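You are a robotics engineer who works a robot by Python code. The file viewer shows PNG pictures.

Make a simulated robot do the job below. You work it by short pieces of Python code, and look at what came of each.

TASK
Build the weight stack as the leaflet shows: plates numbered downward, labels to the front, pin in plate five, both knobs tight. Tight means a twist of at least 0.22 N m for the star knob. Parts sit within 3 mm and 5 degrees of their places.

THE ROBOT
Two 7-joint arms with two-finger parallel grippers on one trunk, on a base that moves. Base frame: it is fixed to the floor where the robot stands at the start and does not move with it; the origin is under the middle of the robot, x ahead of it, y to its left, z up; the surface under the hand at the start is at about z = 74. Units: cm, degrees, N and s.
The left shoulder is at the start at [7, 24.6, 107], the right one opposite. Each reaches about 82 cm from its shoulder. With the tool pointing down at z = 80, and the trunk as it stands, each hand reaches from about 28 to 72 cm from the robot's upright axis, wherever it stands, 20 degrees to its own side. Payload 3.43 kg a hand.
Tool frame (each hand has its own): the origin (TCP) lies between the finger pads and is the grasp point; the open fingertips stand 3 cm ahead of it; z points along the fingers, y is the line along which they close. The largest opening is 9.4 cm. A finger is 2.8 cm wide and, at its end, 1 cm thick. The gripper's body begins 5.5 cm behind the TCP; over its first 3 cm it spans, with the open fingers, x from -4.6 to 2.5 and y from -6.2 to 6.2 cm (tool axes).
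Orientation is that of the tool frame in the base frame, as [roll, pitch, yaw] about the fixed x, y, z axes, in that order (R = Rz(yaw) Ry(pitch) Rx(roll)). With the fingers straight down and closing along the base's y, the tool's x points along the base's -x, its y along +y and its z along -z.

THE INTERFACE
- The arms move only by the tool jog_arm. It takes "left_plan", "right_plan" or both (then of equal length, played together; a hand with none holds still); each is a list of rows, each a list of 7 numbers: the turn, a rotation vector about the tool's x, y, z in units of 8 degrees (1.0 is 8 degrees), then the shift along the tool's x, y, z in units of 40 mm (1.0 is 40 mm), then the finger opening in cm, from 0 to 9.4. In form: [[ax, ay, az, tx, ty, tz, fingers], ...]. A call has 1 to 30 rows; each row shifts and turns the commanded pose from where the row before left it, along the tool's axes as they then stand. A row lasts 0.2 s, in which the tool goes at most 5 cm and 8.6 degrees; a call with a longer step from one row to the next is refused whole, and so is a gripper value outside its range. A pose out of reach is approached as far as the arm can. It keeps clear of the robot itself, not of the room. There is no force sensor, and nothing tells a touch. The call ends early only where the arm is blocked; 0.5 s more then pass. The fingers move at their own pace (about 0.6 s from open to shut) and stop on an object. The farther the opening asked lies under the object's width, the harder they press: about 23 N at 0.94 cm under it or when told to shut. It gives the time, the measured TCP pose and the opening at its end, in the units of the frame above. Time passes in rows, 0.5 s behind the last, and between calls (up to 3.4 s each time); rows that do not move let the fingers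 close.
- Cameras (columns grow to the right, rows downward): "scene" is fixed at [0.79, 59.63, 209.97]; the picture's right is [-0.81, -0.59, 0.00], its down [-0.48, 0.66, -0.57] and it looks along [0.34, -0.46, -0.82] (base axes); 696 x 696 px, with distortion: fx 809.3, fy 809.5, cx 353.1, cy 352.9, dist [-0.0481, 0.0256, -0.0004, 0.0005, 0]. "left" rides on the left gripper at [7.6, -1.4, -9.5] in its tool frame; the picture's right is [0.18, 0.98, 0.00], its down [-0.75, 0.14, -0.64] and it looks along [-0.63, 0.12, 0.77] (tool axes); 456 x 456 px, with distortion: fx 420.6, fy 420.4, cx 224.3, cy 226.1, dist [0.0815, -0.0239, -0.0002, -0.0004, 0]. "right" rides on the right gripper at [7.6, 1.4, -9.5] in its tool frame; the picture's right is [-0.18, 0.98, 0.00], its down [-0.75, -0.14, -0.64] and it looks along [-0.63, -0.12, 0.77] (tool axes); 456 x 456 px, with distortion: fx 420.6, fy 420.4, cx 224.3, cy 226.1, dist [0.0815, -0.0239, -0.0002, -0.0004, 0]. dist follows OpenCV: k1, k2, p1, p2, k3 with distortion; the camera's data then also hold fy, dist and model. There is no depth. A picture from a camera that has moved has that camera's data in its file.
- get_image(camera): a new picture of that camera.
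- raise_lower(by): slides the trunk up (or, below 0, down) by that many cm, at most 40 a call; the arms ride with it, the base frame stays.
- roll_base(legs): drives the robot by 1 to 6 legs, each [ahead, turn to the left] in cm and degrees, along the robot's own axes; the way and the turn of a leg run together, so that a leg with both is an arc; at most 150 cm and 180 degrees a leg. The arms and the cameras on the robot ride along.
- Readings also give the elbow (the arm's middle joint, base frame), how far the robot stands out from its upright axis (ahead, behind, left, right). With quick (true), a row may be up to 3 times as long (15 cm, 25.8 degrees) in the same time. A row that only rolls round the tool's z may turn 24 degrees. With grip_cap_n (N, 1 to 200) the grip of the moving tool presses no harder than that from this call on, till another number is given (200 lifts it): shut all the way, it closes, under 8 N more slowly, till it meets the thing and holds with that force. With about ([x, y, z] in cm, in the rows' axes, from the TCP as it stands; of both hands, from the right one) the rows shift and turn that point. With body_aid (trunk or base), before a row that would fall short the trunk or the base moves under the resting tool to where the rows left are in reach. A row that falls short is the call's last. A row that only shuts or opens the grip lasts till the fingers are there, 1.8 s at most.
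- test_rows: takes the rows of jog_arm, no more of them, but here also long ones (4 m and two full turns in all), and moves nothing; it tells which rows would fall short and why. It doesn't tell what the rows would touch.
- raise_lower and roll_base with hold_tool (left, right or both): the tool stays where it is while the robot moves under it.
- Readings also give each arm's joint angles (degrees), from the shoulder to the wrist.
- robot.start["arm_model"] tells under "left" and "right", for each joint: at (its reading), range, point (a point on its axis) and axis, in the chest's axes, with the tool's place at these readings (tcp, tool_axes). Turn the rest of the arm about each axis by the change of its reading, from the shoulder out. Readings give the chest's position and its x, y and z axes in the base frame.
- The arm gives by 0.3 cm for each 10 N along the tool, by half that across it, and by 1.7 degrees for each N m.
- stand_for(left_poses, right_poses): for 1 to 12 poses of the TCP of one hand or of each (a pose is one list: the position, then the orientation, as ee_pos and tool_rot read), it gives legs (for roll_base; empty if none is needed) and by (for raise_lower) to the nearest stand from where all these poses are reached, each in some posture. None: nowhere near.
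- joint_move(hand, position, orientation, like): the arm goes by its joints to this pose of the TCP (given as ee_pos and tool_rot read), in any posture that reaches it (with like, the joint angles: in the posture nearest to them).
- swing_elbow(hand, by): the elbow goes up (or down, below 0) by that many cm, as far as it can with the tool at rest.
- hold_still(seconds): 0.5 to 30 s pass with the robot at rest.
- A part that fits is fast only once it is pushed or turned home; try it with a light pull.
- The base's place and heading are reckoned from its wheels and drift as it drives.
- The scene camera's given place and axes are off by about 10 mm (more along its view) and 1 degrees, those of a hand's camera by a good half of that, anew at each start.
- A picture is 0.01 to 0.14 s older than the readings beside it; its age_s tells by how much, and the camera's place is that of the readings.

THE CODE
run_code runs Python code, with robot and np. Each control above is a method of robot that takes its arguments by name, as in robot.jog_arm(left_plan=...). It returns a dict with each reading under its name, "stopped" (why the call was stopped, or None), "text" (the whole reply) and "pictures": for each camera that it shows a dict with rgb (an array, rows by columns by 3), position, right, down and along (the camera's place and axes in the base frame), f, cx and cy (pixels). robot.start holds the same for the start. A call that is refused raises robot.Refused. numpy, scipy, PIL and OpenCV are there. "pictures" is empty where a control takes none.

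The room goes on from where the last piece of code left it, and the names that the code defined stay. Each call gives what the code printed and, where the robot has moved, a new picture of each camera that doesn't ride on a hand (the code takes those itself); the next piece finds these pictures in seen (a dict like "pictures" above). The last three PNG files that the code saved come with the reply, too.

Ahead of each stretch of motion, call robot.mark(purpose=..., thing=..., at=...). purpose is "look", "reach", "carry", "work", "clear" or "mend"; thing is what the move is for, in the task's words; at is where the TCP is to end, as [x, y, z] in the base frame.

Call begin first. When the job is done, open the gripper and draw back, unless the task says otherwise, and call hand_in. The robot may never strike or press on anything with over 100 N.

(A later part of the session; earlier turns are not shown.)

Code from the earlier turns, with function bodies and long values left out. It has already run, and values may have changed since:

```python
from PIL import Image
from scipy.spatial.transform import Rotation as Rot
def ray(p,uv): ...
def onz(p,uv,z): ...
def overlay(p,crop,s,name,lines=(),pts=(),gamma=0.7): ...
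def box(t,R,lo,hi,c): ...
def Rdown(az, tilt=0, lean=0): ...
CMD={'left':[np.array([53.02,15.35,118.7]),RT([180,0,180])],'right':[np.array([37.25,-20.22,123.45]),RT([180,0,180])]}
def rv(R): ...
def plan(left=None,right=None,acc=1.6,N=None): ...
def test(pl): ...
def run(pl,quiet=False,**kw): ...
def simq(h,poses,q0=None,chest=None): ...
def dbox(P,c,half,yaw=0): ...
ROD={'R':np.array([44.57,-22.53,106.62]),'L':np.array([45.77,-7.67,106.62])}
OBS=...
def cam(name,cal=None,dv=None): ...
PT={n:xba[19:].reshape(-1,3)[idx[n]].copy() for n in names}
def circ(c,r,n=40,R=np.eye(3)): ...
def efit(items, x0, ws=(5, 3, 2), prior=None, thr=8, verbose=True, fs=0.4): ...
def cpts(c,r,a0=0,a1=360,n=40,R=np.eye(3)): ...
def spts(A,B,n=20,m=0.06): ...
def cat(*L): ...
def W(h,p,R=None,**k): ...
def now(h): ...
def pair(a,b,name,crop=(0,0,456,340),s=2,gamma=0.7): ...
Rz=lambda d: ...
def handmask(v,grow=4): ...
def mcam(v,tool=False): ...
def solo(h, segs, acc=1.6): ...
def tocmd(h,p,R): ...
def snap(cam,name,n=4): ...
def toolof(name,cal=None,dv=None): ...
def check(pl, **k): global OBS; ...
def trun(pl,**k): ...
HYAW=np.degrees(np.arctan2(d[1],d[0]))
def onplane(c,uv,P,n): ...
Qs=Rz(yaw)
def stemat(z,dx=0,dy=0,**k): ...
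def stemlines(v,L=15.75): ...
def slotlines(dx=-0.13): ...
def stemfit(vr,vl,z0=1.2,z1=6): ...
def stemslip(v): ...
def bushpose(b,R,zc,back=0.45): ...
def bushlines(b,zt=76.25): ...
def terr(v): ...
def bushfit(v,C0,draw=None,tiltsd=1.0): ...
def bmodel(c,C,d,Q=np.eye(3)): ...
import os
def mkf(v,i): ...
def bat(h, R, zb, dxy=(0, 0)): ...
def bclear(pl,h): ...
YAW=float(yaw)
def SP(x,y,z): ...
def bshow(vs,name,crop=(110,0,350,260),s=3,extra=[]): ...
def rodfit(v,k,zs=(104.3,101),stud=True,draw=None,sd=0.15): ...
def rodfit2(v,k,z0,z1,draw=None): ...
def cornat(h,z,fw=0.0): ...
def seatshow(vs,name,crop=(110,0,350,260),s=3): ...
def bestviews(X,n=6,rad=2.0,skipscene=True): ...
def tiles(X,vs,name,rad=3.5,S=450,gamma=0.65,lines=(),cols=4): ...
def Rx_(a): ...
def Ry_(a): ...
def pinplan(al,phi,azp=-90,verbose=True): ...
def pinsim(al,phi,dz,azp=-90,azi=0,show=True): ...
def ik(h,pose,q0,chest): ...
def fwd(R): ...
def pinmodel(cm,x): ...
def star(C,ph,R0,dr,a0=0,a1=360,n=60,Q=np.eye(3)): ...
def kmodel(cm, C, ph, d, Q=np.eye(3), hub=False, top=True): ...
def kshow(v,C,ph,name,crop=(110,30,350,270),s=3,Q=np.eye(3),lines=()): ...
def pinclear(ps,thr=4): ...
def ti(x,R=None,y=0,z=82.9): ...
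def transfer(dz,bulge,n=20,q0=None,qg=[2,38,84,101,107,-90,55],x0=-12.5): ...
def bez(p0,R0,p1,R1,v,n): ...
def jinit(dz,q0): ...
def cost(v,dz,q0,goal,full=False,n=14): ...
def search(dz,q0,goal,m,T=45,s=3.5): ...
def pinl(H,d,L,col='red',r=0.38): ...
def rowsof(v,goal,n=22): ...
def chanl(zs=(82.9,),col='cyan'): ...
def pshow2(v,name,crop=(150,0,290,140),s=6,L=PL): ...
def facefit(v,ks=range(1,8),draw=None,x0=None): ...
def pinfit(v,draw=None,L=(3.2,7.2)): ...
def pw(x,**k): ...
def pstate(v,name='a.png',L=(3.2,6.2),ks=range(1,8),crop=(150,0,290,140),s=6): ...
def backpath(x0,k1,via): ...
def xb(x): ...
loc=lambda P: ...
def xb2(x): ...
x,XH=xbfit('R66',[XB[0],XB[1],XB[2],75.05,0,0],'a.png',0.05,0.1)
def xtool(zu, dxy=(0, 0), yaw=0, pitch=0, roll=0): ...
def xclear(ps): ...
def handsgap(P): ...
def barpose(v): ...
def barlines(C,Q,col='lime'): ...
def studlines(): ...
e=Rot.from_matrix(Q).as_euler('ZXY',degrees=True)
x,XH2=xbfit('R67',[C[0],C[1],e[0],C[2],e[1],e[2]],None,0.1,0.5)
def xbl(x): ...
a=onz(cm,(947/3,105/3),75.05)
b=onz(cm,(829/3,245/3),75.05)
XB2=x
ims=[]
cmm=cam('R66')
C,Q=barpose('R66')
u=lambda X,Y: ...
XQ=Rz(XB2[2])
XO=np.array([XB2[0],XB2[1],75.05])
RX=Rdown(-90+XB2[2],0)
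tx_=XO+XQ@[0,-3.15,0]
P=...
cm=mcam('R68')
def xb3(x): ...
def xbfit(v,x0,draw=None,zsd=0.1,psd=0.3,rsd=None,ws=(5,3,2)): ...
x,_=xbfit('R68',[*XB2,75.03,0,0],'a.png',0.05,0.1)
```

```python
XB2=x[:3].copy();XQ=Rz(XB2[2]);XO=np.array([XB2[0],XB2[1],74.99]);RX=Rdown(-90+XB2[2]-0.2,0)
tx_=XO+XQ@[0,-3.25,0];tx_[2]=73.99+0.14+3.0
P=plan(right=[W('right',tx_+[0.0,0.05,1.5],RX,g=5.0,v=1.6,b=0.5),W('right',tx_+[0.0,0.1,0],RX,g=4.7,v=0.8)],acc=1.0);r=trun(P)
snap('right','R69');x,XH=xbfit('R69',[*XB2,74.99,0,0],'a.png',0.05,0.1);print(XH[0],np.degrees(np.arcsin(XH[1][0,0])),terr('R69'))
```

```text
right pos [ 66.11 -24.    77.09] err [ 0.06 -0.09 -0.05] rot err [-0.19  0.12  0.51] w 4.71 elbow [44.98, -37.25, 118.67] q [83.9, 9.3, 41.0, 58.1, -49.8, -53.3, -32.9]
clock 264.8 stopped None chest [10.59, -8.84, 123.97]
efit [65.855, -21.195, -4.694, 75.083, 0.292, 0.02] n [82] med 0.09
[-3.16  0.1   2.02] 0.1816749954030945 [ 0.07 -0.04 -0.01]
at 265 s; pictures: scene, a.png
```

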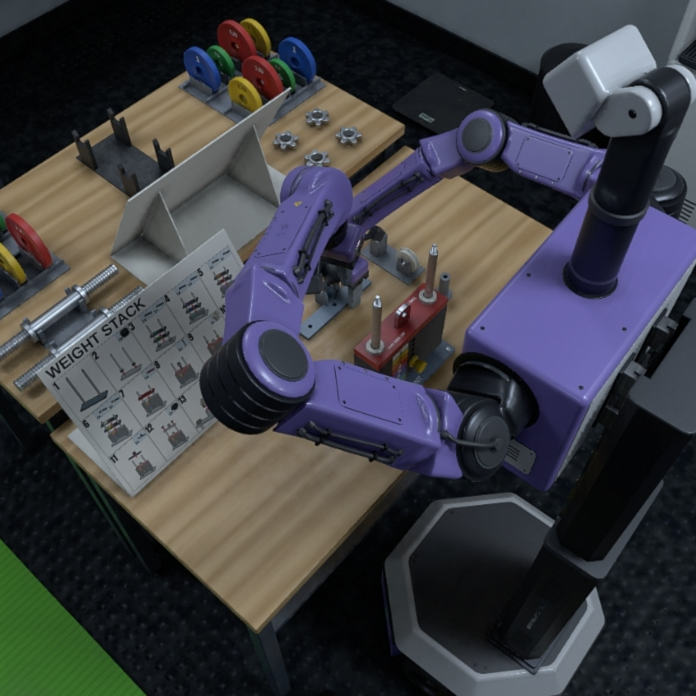

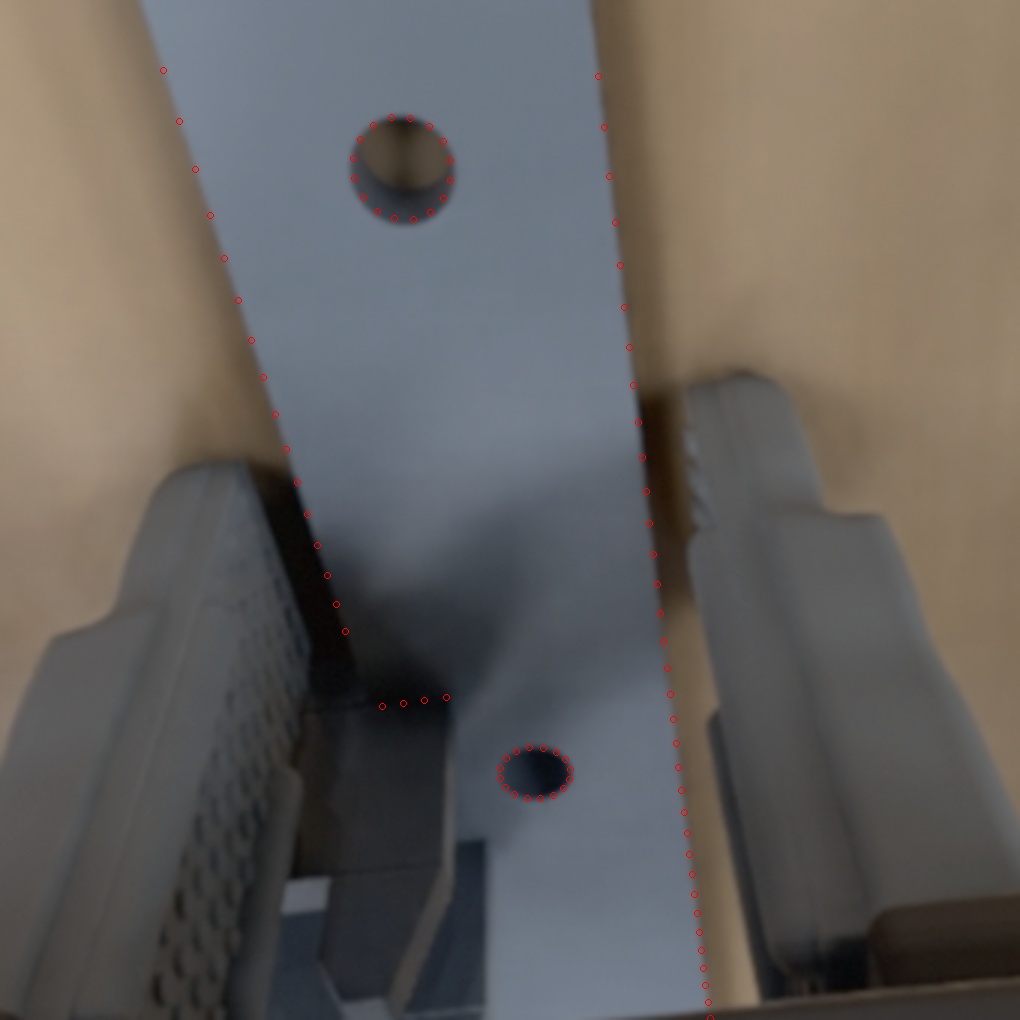

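```python
pr,_=now('right');a=W('right',pr+[-0.07,0,0.04],RX)
P={'right':[(a['p'],a['R'],g) for g in(4.2,3.7,3.2,2.4,2.4,2.4)]};r=run(P);snap('right','R70')
x,XH=xbfit('R70',[*XB2,75.05,0,0],None,0.05,0.05);print(XH[0],terr('R70'))
pr,_=now('right');P=plan(right=[W('right',pr+[0,0,1.5],RX,v=0.6)],acc=0.6);r=run(P);snap('right','R71')
def refit(v,draw=None,**k):
    C,Q=barpose(v);e=Rot.from_matrix(Q).as_euler('ZXY',degrees=True)
    x,X2=xbfit(v,[C[0],C[1],e[0],C[2],e[1],e[2]],draw,**k);print(v,'moved in hand',X2[0]-XH[0],np.degrees(rv(XH[1].T@X2[1])),'terr',terr(v));return x,X2
x,X2=refit('R71','a.png',zsd=0.3,psd=2,rsd=0.5,ws=(8,4,2))
d=np.abs(cam('R71')['rgb'].astype(float)-cam('R70')['rgb']).mean(2);pair(cam('R70'),cam('R71'),'b.png',(80,0,350,340),3)
```

```text
right pos [ 65.97 -24.06  77.06] err [-0.01 -0.15 -0.12] rot err [ 0.19 -0.21  0.51] w 3.59 elbow [45.05, -37.5, 118.87] q [84.3, 9.7, 40.7, 59.1, -50.3, -52.2, -32.7]
clock 266.8 stopped None chest [10.57, -8.85, 123.97]
efit [65.82, -21.22, -4.581, 75.004, 0.011, 0.004] n [49] med 0.14
[-3.25  0.01  2.14] [ 0.   -0.15 -0.04]
right pos [ 65.88 -24.04  78.53] err [-0.1  -0.13 -0.15] rot err [-0.2   0.02  0.31] w 3.59 elbow [45.29, -37.63, 120.42] q [87.2, 10.4, 40.0, 62.5, -50.1, -52.8, -31.2]
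clock 268.0 stopped None chest [10.82, -8.96, 124.0]
efit [66.008, -21.228, -6.005, 76.398, -0.874, 0.271] n [54] med 0.82
R71 moved in hand [ 0.02 -0.18  0.01] [-0.46  0.16 -1.42] terr [ 0.02 -0.12 -0.11]
at 268 s; pictures: scene, a.png, b.png
```

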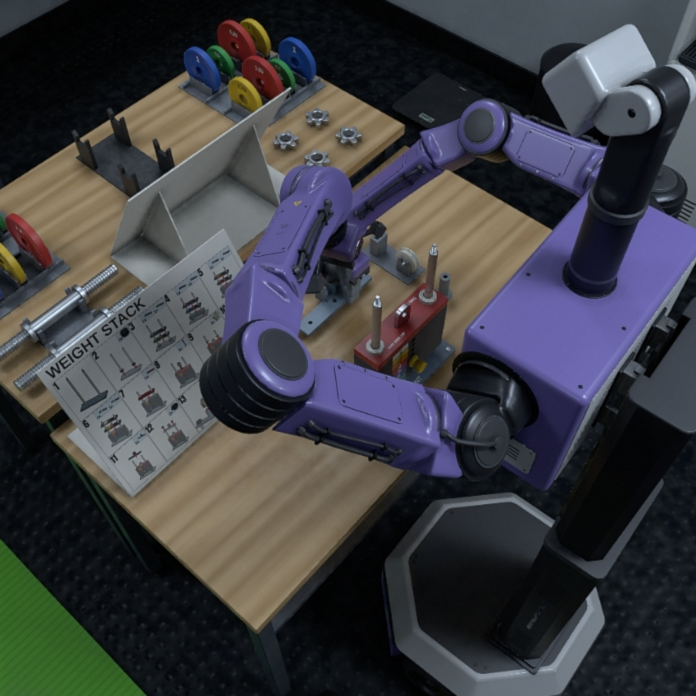

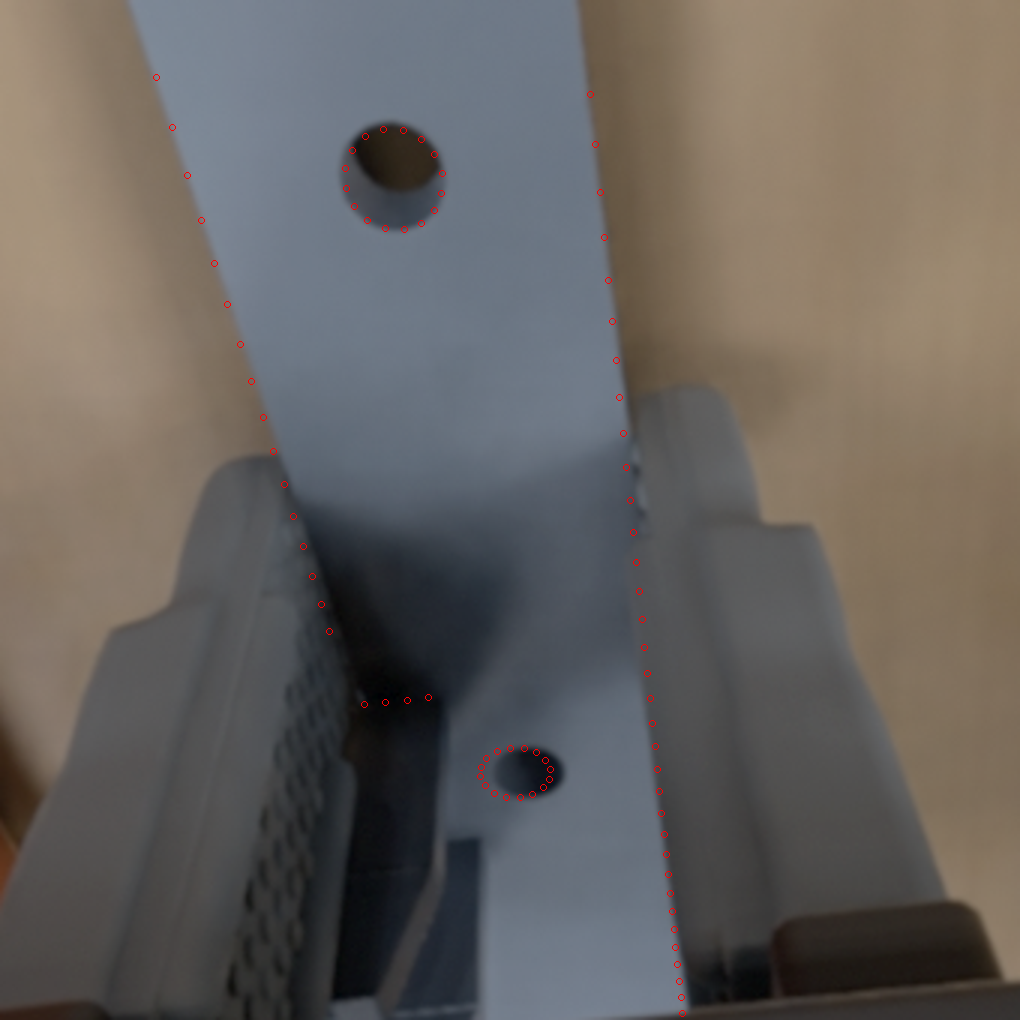

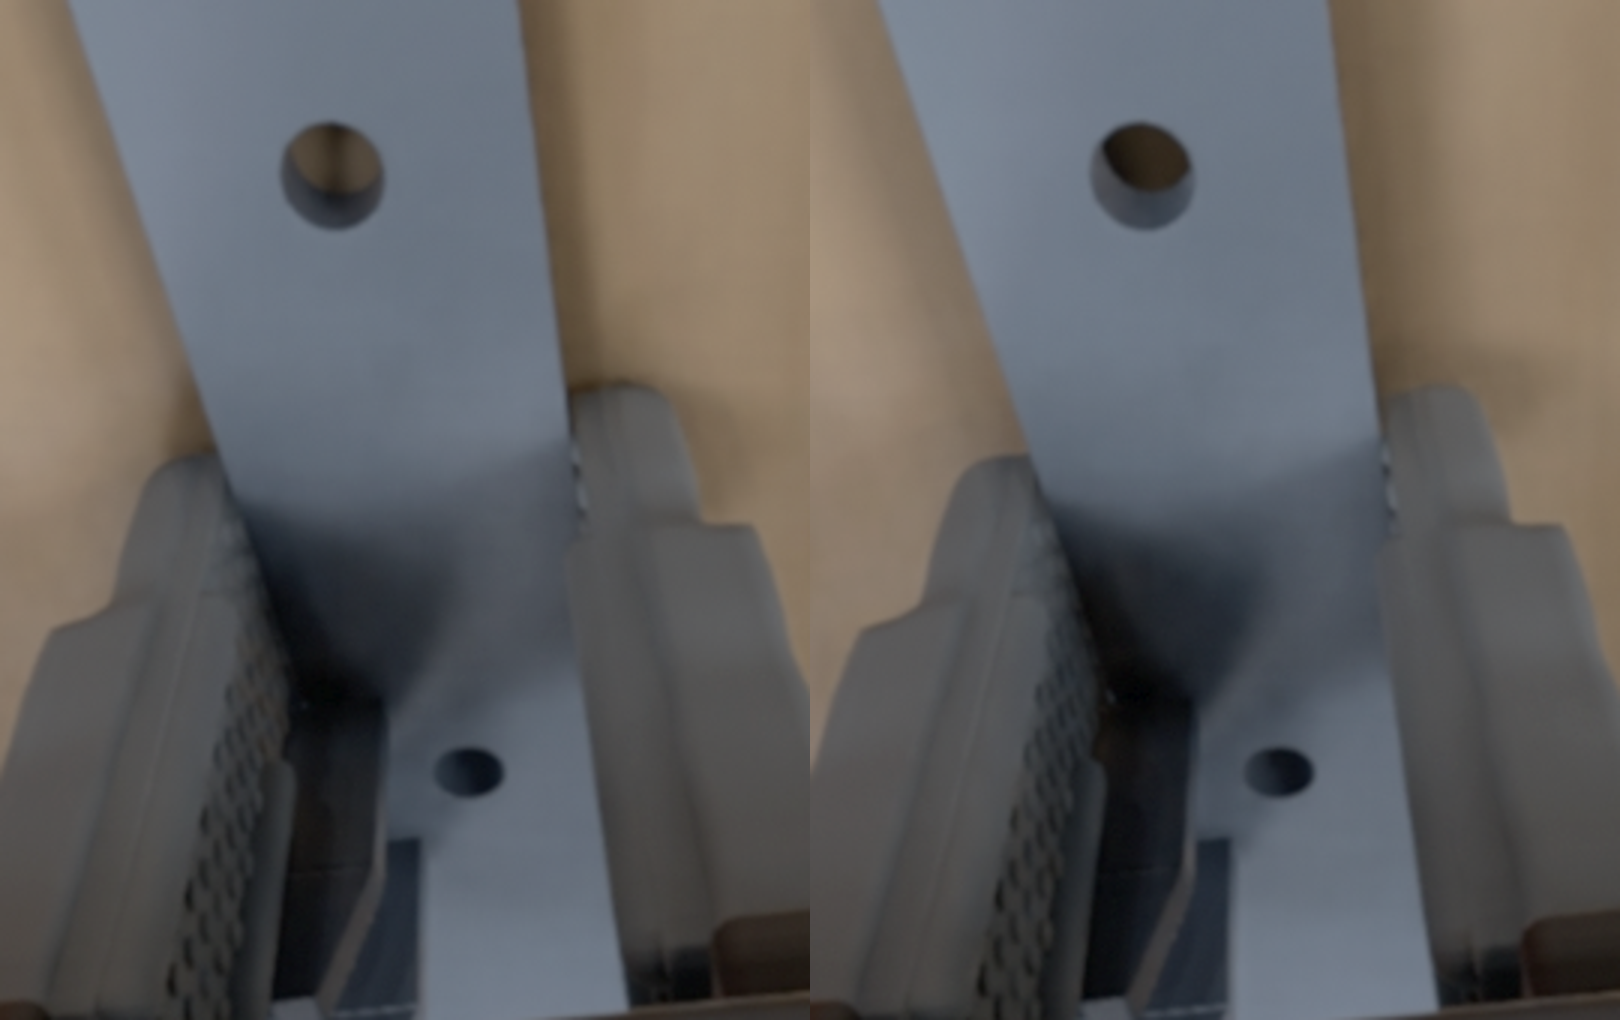

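```python
def xb3(x):
    Q=Rz(x[2])@Rx_(x[4])@Ry_(x[5]);C=np.array([x[0],x[1],x[3]]);S=lambda a,b,z=0:C+Q@[a,b,z];w=1.797
    return cat(spts(S(-w,-8.6),S(-w,-5.3),16),spts(S(w,-8.6),S(w,-5.0),16),cpts(S(0,-7.485),0.465,n=20,R=Q),cpts(S(0,0),0.465,n=20,R=Q))
x,XH=xbfit('R70',[*XB2,75.02,0,0],'a.png',0.1,0.1,ws=(3,2));print(XH)
x,X2=refit('R71',None,zsd=0.3,psd=2,rsd=0.5,ws=(3,2))
del OBS['fork']
pr,Rr=now('right');t1,R1=xtool(107.3)
robot.mark(purpose='carry',thing='crossbar',at=[round(float(v),1) for v in tocmd('right',*xtool(104.8))[0]])
P=plan(right=[W('right',pr+[-1,0,6],Rr,v=2.5,b=3),W('right',[55,-20.5,t1[2]+1.0],R1,v=3.4,b=7),W('right',t1+[1.0,0,1.0],R1,v=2.5,b=1),W('right',t1,R1,v=1.2)],acc=0.7);check(P,thr=3);xclear(P['right'])
handsgap({'left':[(*CMD['left'],3.3)]*len(P['right']),'right':P['right']});test(P)
```

```text
efit [65.82, -21.242, -4.572, 75.01, 0.127, 0.027] n [71] med 0.12
(array([-3.23,  0.01,  2.13]), array([[ 0., -1., -0.],
       [-1., -0., -0.],
       [ 0.,  0., -1.]]))
efit [65.837, -21.219, -4.602, 76.422, -0.361, 0.794] n [71] med 0.12
R71 moved in hand [-0.   -0.01 -0.  ] [-0.07  0.64 -0.02] terr [ 0.02 -0.12 -0.11]
right 19 rows; near: {('finger', 'table'): (1.89, 0), ('finger', 'rodR'): (2.6, 18)}
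  q end [147.7   24.48  48.67 128.03 -30.88 -66.78   1.93] elbow [ 32.96 -44.25 146.02] max ik err 0.02
  bar near {'table': (1.75, 0), 'rodR': (1.42, 17), 'rodL': (1.42, 17)}
hands gap 8.6 16
19 rows: every row is in reach
at 268 s; pictures: scene, a.png
```

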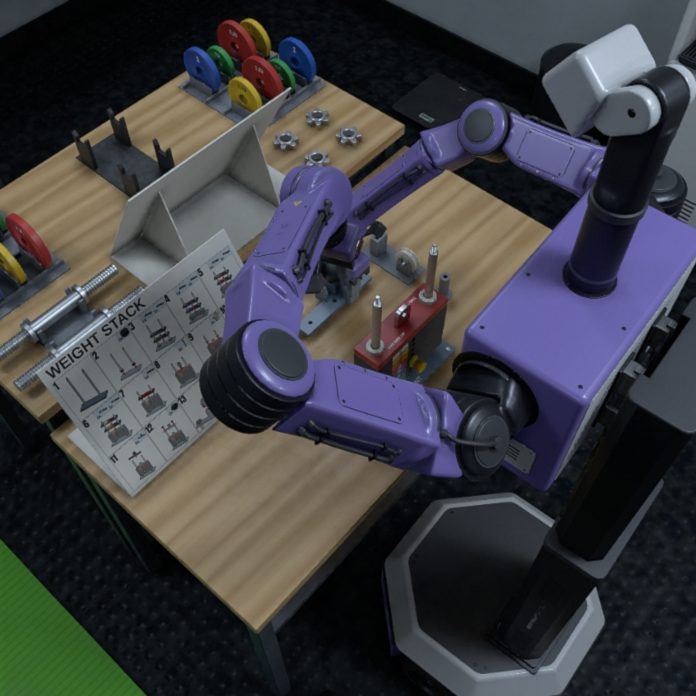

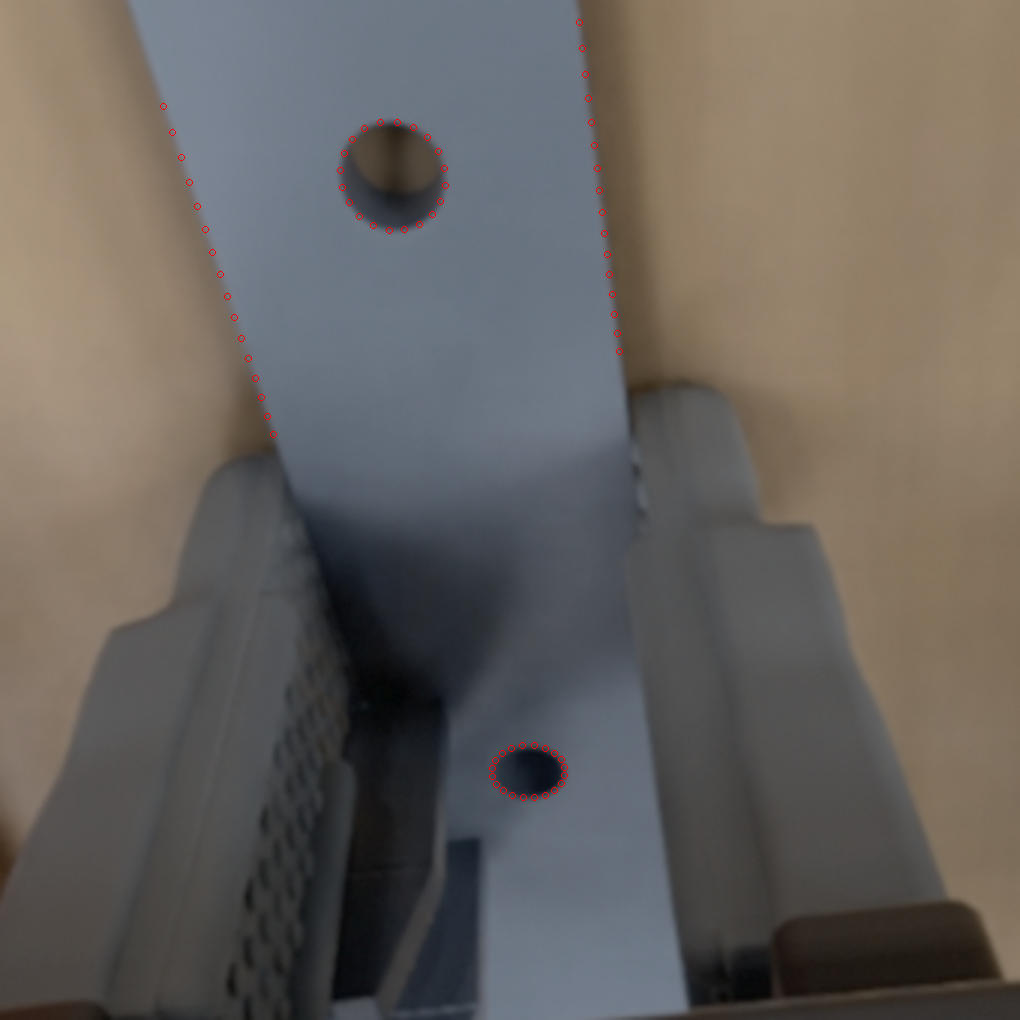

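```python
r=run(P);snap('right','R72');snap('left','L72');snap('scene','S72')
x,X2=refit('R72',None,zsd=0.3,psd=2,rsd=0.3,ws=(3,2))
C,Q=barpose('R72');print([Qs.T@(C+Q@[0,s*7.485,-1]-SP(0,s*7.485,0)) for s in(1,-1)],terr('L72'))
overlay(cam('R72'),(130,0,260,130),7,'a.png',lines=barlines(C,Q)+studlines()+[(circ(C+Q@[0,-7.485,-1],0.465),'yellow')]);overlay(cam('L72'),(0,0,200,290),4,'b.png',lines=barlines(C,Q)+studlines())
overlay(cam('S72'),(350,220,460,330),9,'c.png',lines=barlines(C,Q)+studlines())
```

```text
right pos [ 45.46 -17.86 110.61] err [ 0.1  -0.08  0.18] rot err [-0.22  0.08 -0.1 ] w 3.59 elbow [32.78, -44.36, 145.92] q [147.4, 25.1, 48.9, 127.9, -30.9, -67.9, 2.2]
clock 272.2 stopped None chest [10.71, -8.83, 124.1]
efit [45.257, -14.966, -4.714, 108.496, -0.582, 0.244] n [71] med 0.14
R72 moved in hand [ 0.01  0.   -0.  ] [-0.31  0.16 -0.  ] terr [ 0.   -0.14  0.21]
[array([  0.01,  -0.15, 107.46]), array([  0.01,  -0.15, 107.53])] [0.06 0.2  0.17]
at 272 s; pictures: scene, a.png, b.png, c.png
```

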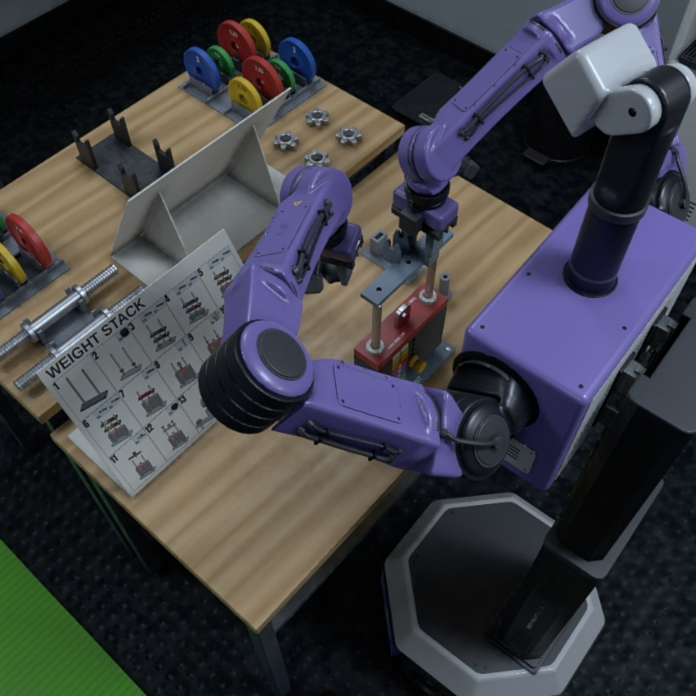

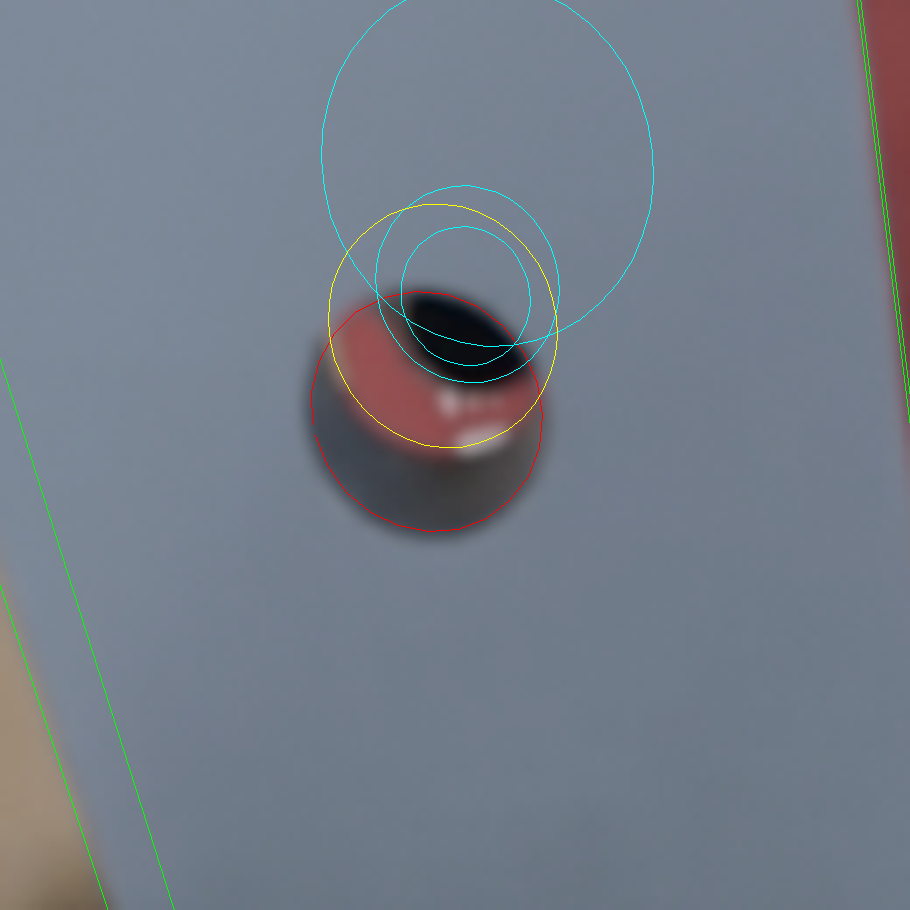

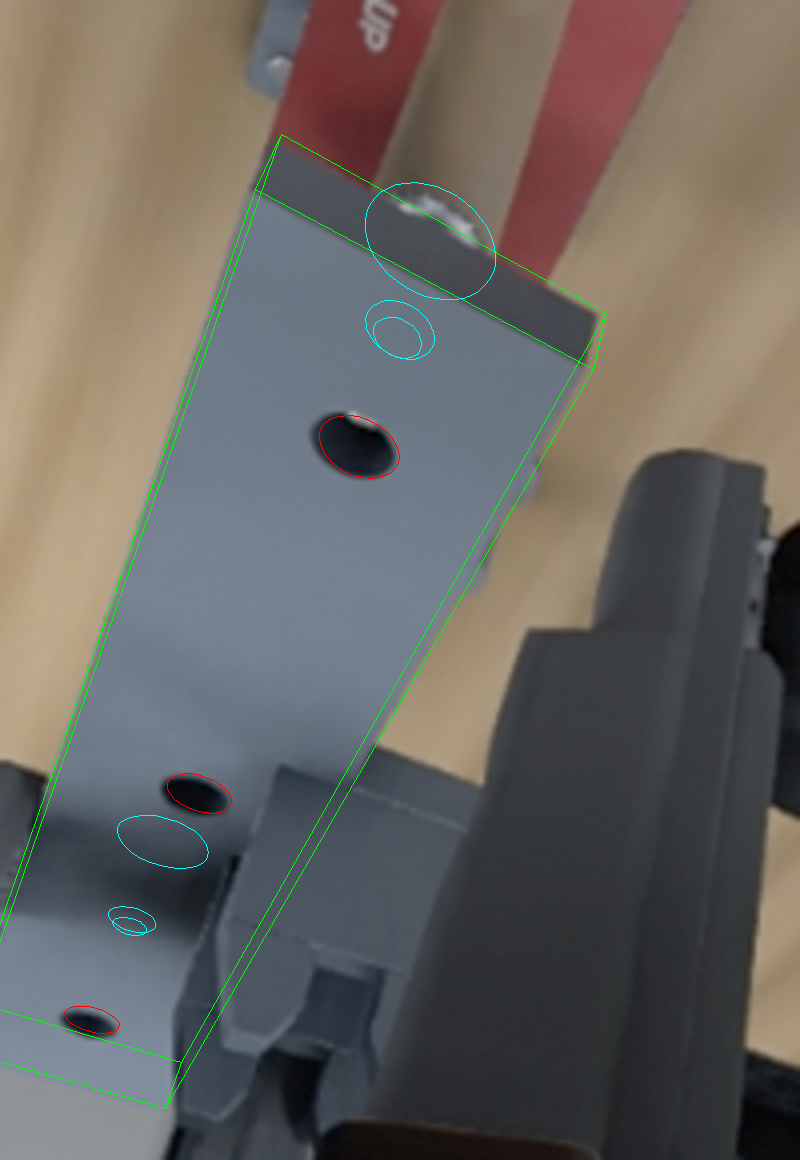

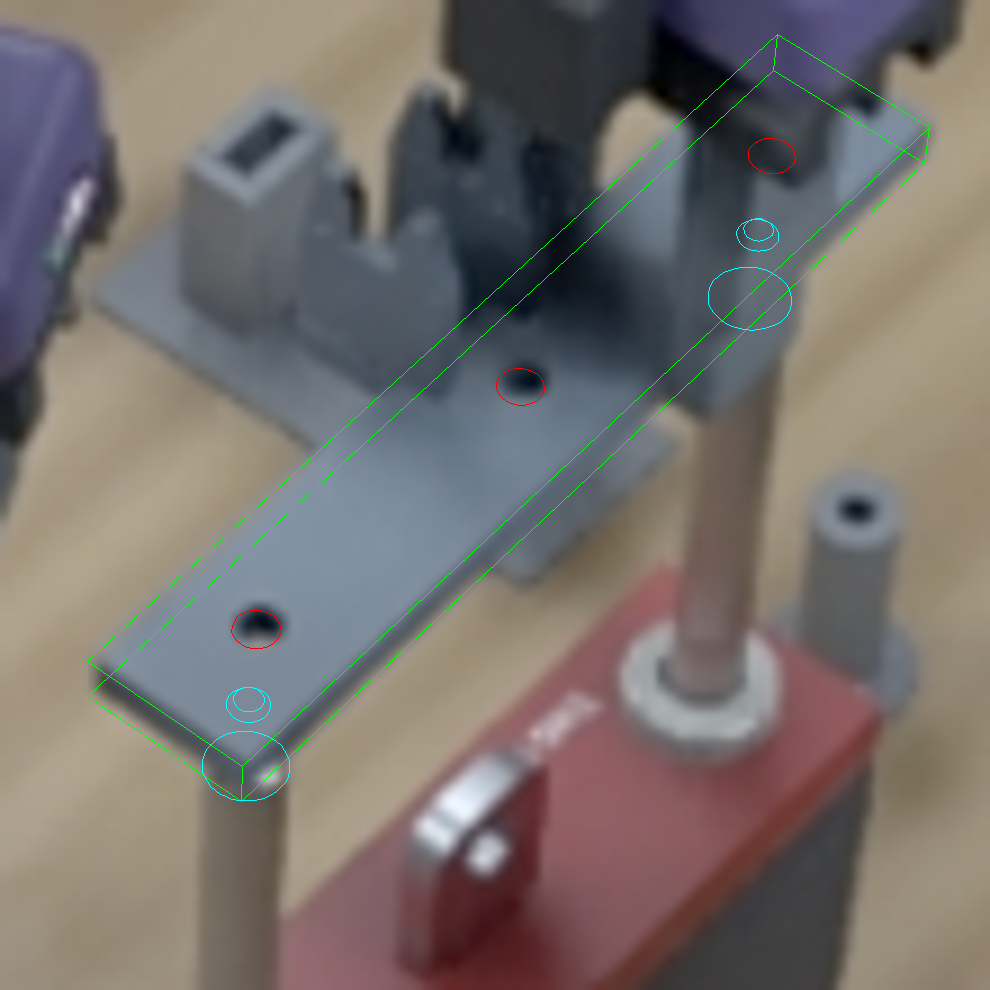

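```python
XD=np.array([0.02,0.17]);DZ=-0.15
def xw(z,yaw=0,**k):
    t,R=xtool(z+DZ,XD,yaw);return W('right',t,R,**k)
P=plan(right=[xw(106.85,v=0.3)]);r=trun(P)
def xstate(n):
    snap('right','R%d'%n);snap('left','L%d'%n);v='R%d'%n
    x,X2=refit(v,None,zsd=0.3,psd=2,rsd=0.3,ws=(3,2));C,Q=barpose(v);print([Qs.T@(C+Q@[0,s*7.485,-1]-SP(0,s*7.485,0)) for s in(1,-1)],terr('L%d'%n))
    overlay(cam(v),(150,10,240,100),8,'t.png',lines=barlines(C,Q)+studlines()[:2]+[(circ(C+Q@[0,-7.485,-1],0.465),'yellow')]);a=np.array(Image.open('t.png'))
    overlay(cam('L%d'%n),(45,20,165,140),6,'t.png',lines=barlines(C,Q)+studlines());Image.fromarray(np.hstack([a,np.array(Image.open('t.png'))])).save('a.png');os.remove('t.png')
xstate(73)
```

```text
right pos [ 45.46 -17.79 109.93] err [ 0.06 -0.18  0.1 ] rot err [-0.21  0.28  0.2 ] w 3.59 elbow [33.09, -43.99, 145.91] q [146.6, 24.2, 48.7, 127.7, -31.9, -66.7, 2.3]
clock 273.7 stopped None chest [10.72, -8.83, 124.1]
efit [45.312, -14.738, -4.539, 107.857, -0.563, 0.326] n [71] med 0.14
R73 moved in hand [ 0.01  0.   -0.  ] [-0.3   0.17 -0.  ] terr [ 0.04 -0.08  0.17]
[array([  0.03,   0.08, 106.82]), array([  0.06,   0.08, 106.89])] [0.09 0.21 0.15]
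at 274 s; pictures: scene, a.png
```

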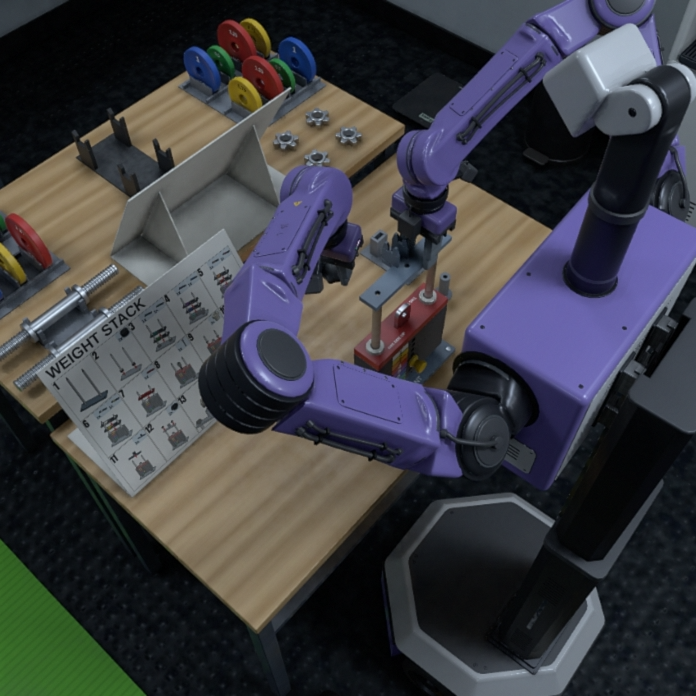

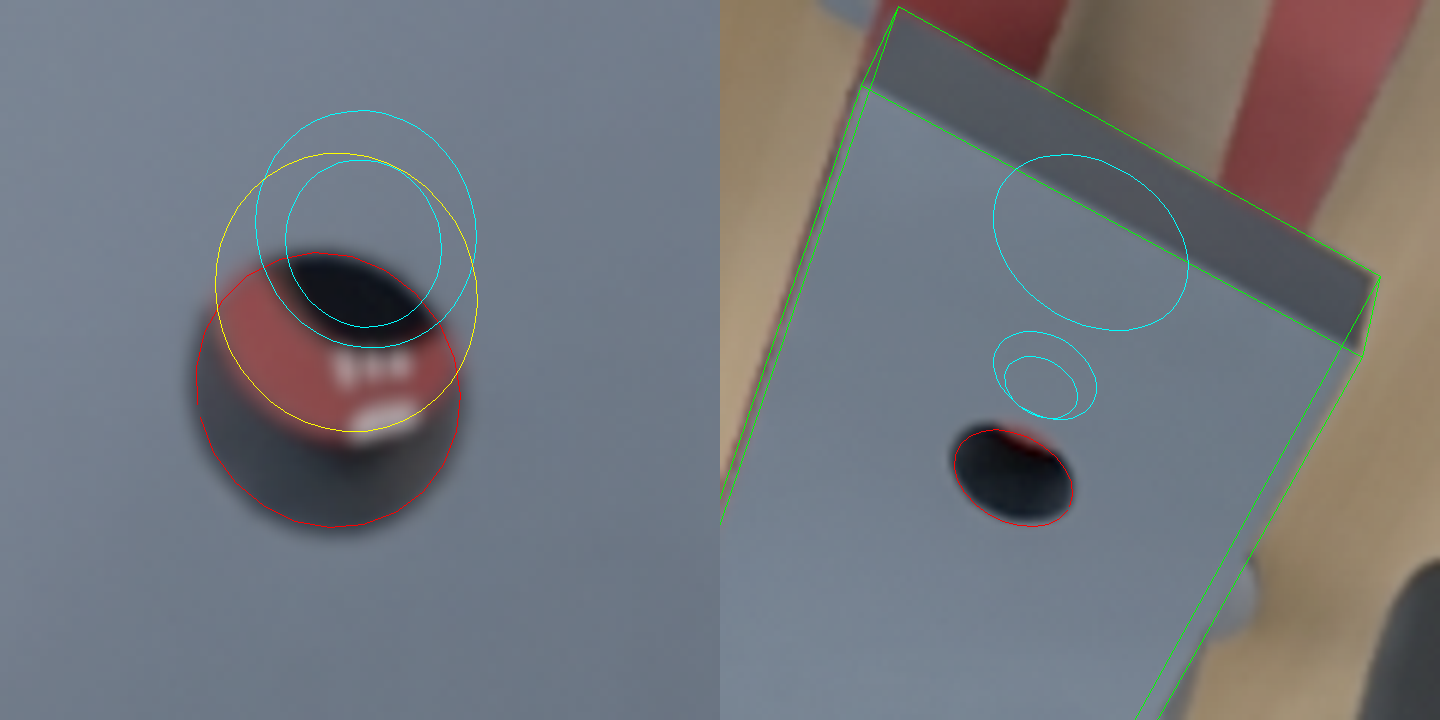

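```python
XD=np.array([-0.01,0.11])
P=plan(right=[xw(106.72,v=0.12,b=0.02),xw(105.9,v=0.22)]);r=trun(P);xstate(74)
```

```text
right pos [ 45.45 -17.74 108.9 ] err [ 0.09 -0.08  0.02] rot err [-0.21  0.28  0.2 ] w 3.59 elbow [33.77, -43.96, 145.76] q [145.6, 23.5, 47.7, 128.1, -33.9, -64.7, 2.4]
clock 275.3 stopped None chest [10.71, -8.83, 124.1]
efit [45.28, -14.831, -4.571, 106.757, -0.568, 0.121] n [71] med 0.11
R74 moved in hand [0. 0. 0.] [-0.26 -0.07 -0.01] terr [ 0.04 -0.12  0.03]
[array([  0.01,  -0.03, 105.72]), array([  0.04,  -0.03, 105.8 ])] [0.08 0.21 0.17]
at 275 s; pictures: scene, a.png
```

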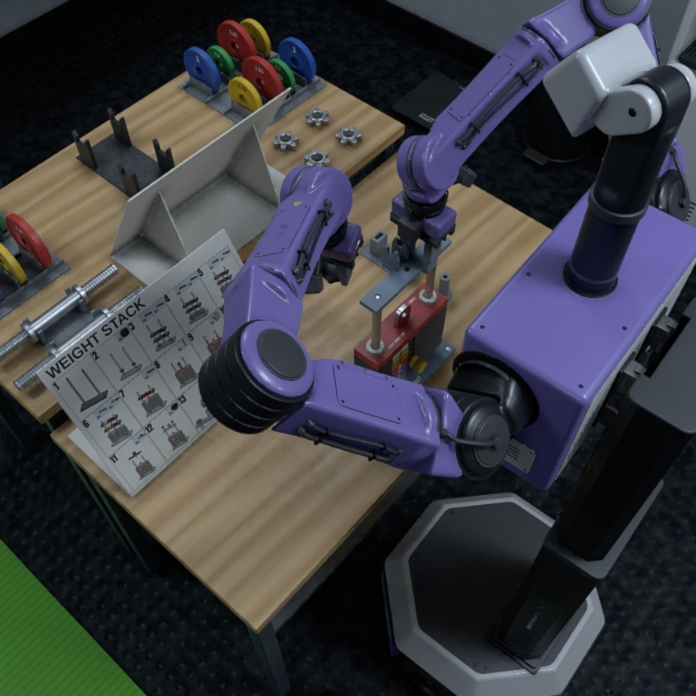

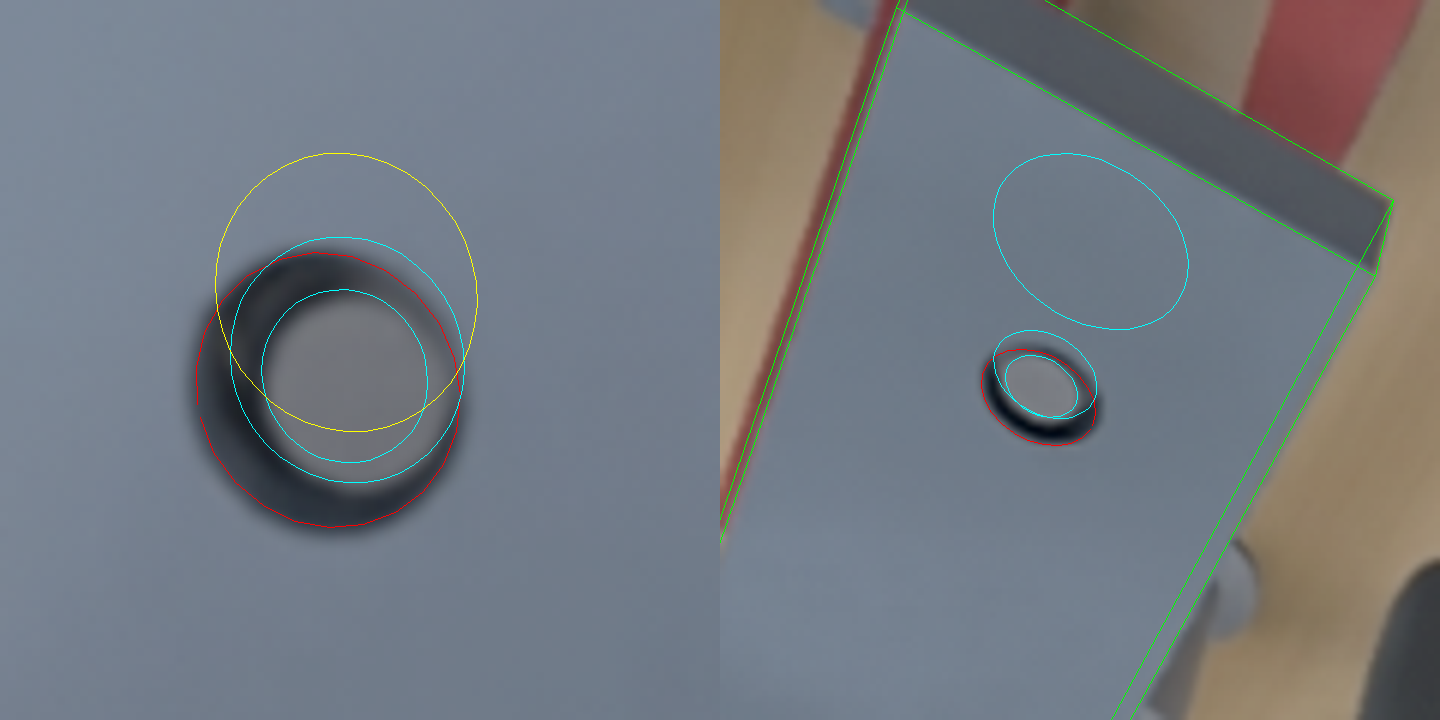

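```python
XD=np.array([-0.03,0.13])
P=plan(right=[xw(104.65,v=0.3)]);r=trun(P);xstate(75)
```

```text
right pos [ 45.5  -17.75 108.13] err [ 0.16 -0.11  0.5 ] rot err [0.28 0.05 0.1 ] w 3.59 elbow [34.21, -43.64, 145.42] q [144.7, 23.1, 47.1, 128.3, -35.7, -62.7, 2.2]
clock 276.5 stopped None chest [10.57, -8.99, 124.13]
efit [45.305, -14.811, -4.532, 106.043, 0.063, 0.201] n [68] med 0.15
R75 moved in hand [ 0.01  0.01 -0.01] [-0.2   0.17  0.02] terr [ 0.08 -0.13  0.52]
[array([  0.03,   0.02, 105.07]), array([  0.07,   0.02, 105.  ])] [-0.02  0.16  0.2 ]
at 276 s; pictures: scene, a.png
```

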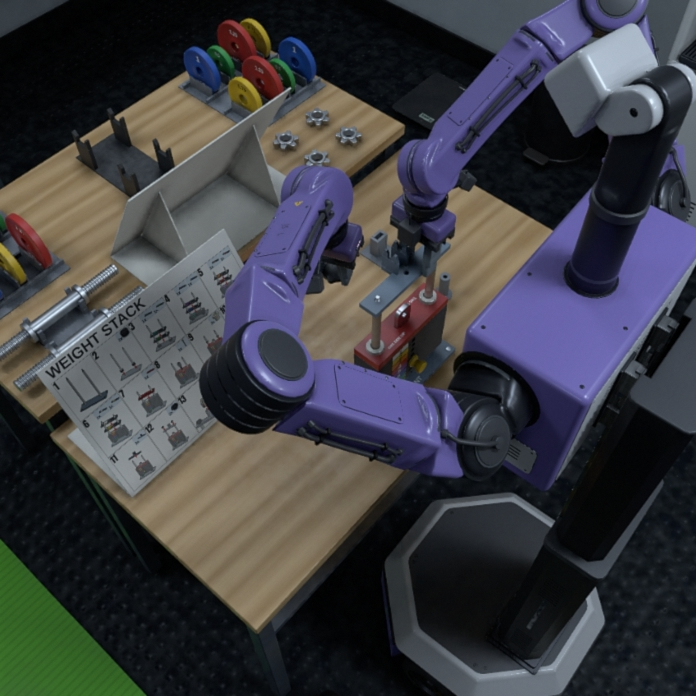

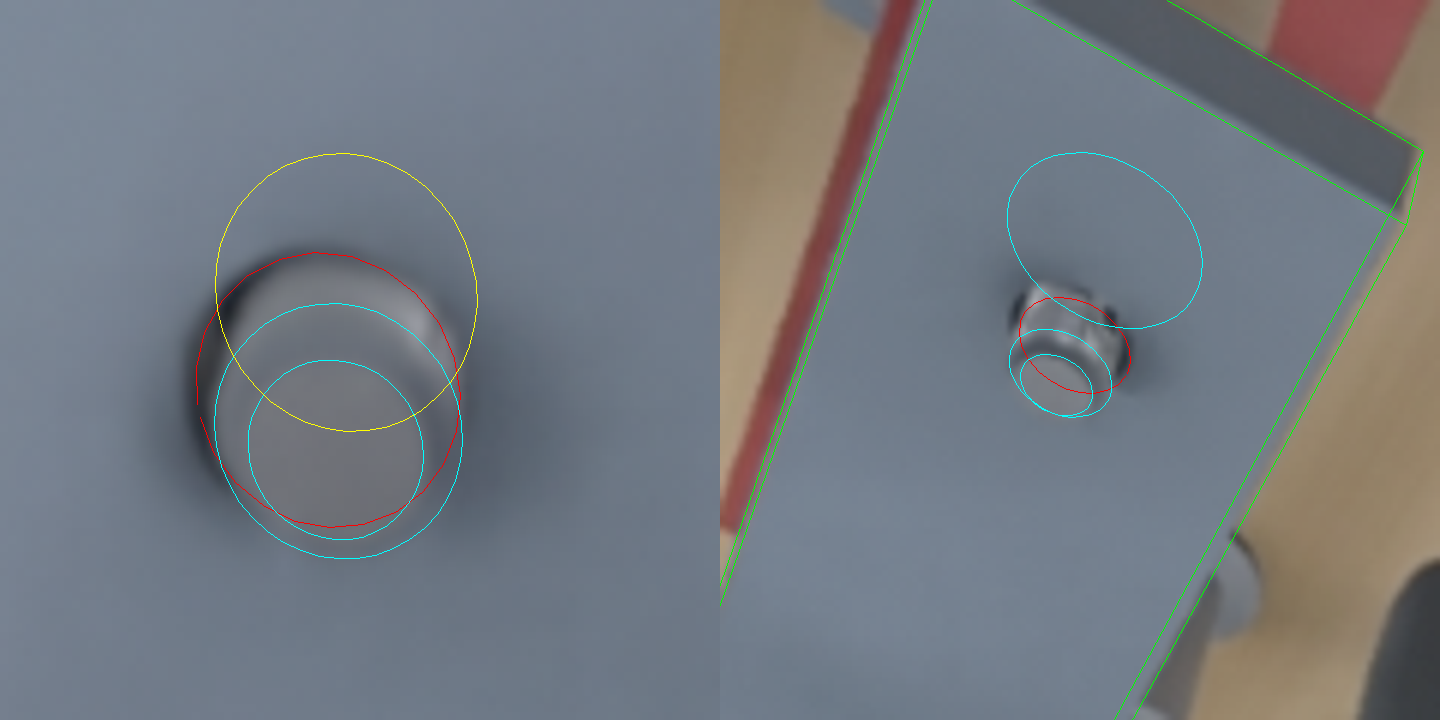

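```python
XT=105.95
OBS['xbar']=lambda P:dbox(P,SP(0,0,XT-0.5),np.array([1.8,10,0.5]),YAW)
OBS['fork']=lambda P:dbox(P,SP(2.46,0,XT+1.65),np.array([1.72,1.45,2.65]),YAW)
print(HYAW,PT['axle'],[np.round(PT[k],2) for k in('holderBL','holderFL','holderFR')])
bv=bestviews([58.8,-38.4,78.6],8);print(bv);tiles([58.8,-38.4,78.3],[b[1] for b in bv],'a.png',4.5)
for az0 in (245,255,265):
    R0=Rdown(az0,0);p0=np.array([*ROD['L'][:2],110.0]);ps=solo('left',[[W('left',p0+[0,0,3],Rdown(180,0)),W('left',p0,R0)]])
    q=simq('left',ps)[-1][0];o=simq('left',[(*tocmd('left',p0,Rdown(az0-a,0)),3) for a in range(20,301,20)],q);print(az0,q.round(),o[-1][0].round(),max(x[2] for x in o))
```

```text
-4.938944608128273 [ 58.98 -36.52  78.71] [array([ 70.32, -36.51,  74.39]), array([ 56.64, -35.33,  74.48]), array([ 56.1 , -41.19,  74.32])]
[(31.8, 'R32', [192.0, 186.0]), (36.3, 'R12', [57.0, 187.0]), (36.3, 'R14', [58.0, 189.0]), (36.4, 'R15', [58.0, 189.0]), (36.4, 'R16', [56.0, 188.0]), (39.7, 'R17', [200.0, 266.0]), (46.1, 'L6', [310.0, 250.0]), (49.0, 'L51', [388.0, 97.0])]
245 [166.  -8.  37. 121.  10. -51. 120.] [ 105.   30.   86.  121.  -45. -104. -110.] 0.000967835117093824
255 [168. -10.  36. 121.  14. -51. 127.] [ 107.   30.   84.  121.  -45. -102. -101.] 0.0009611423507200235
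265 [169. -12.  35. 121.  18. -51. 134.] [ 109.   29.   82.  121.  -44. -100.  -93.] 0.0009683864097112706
at 276 s; pictures: a.png
```

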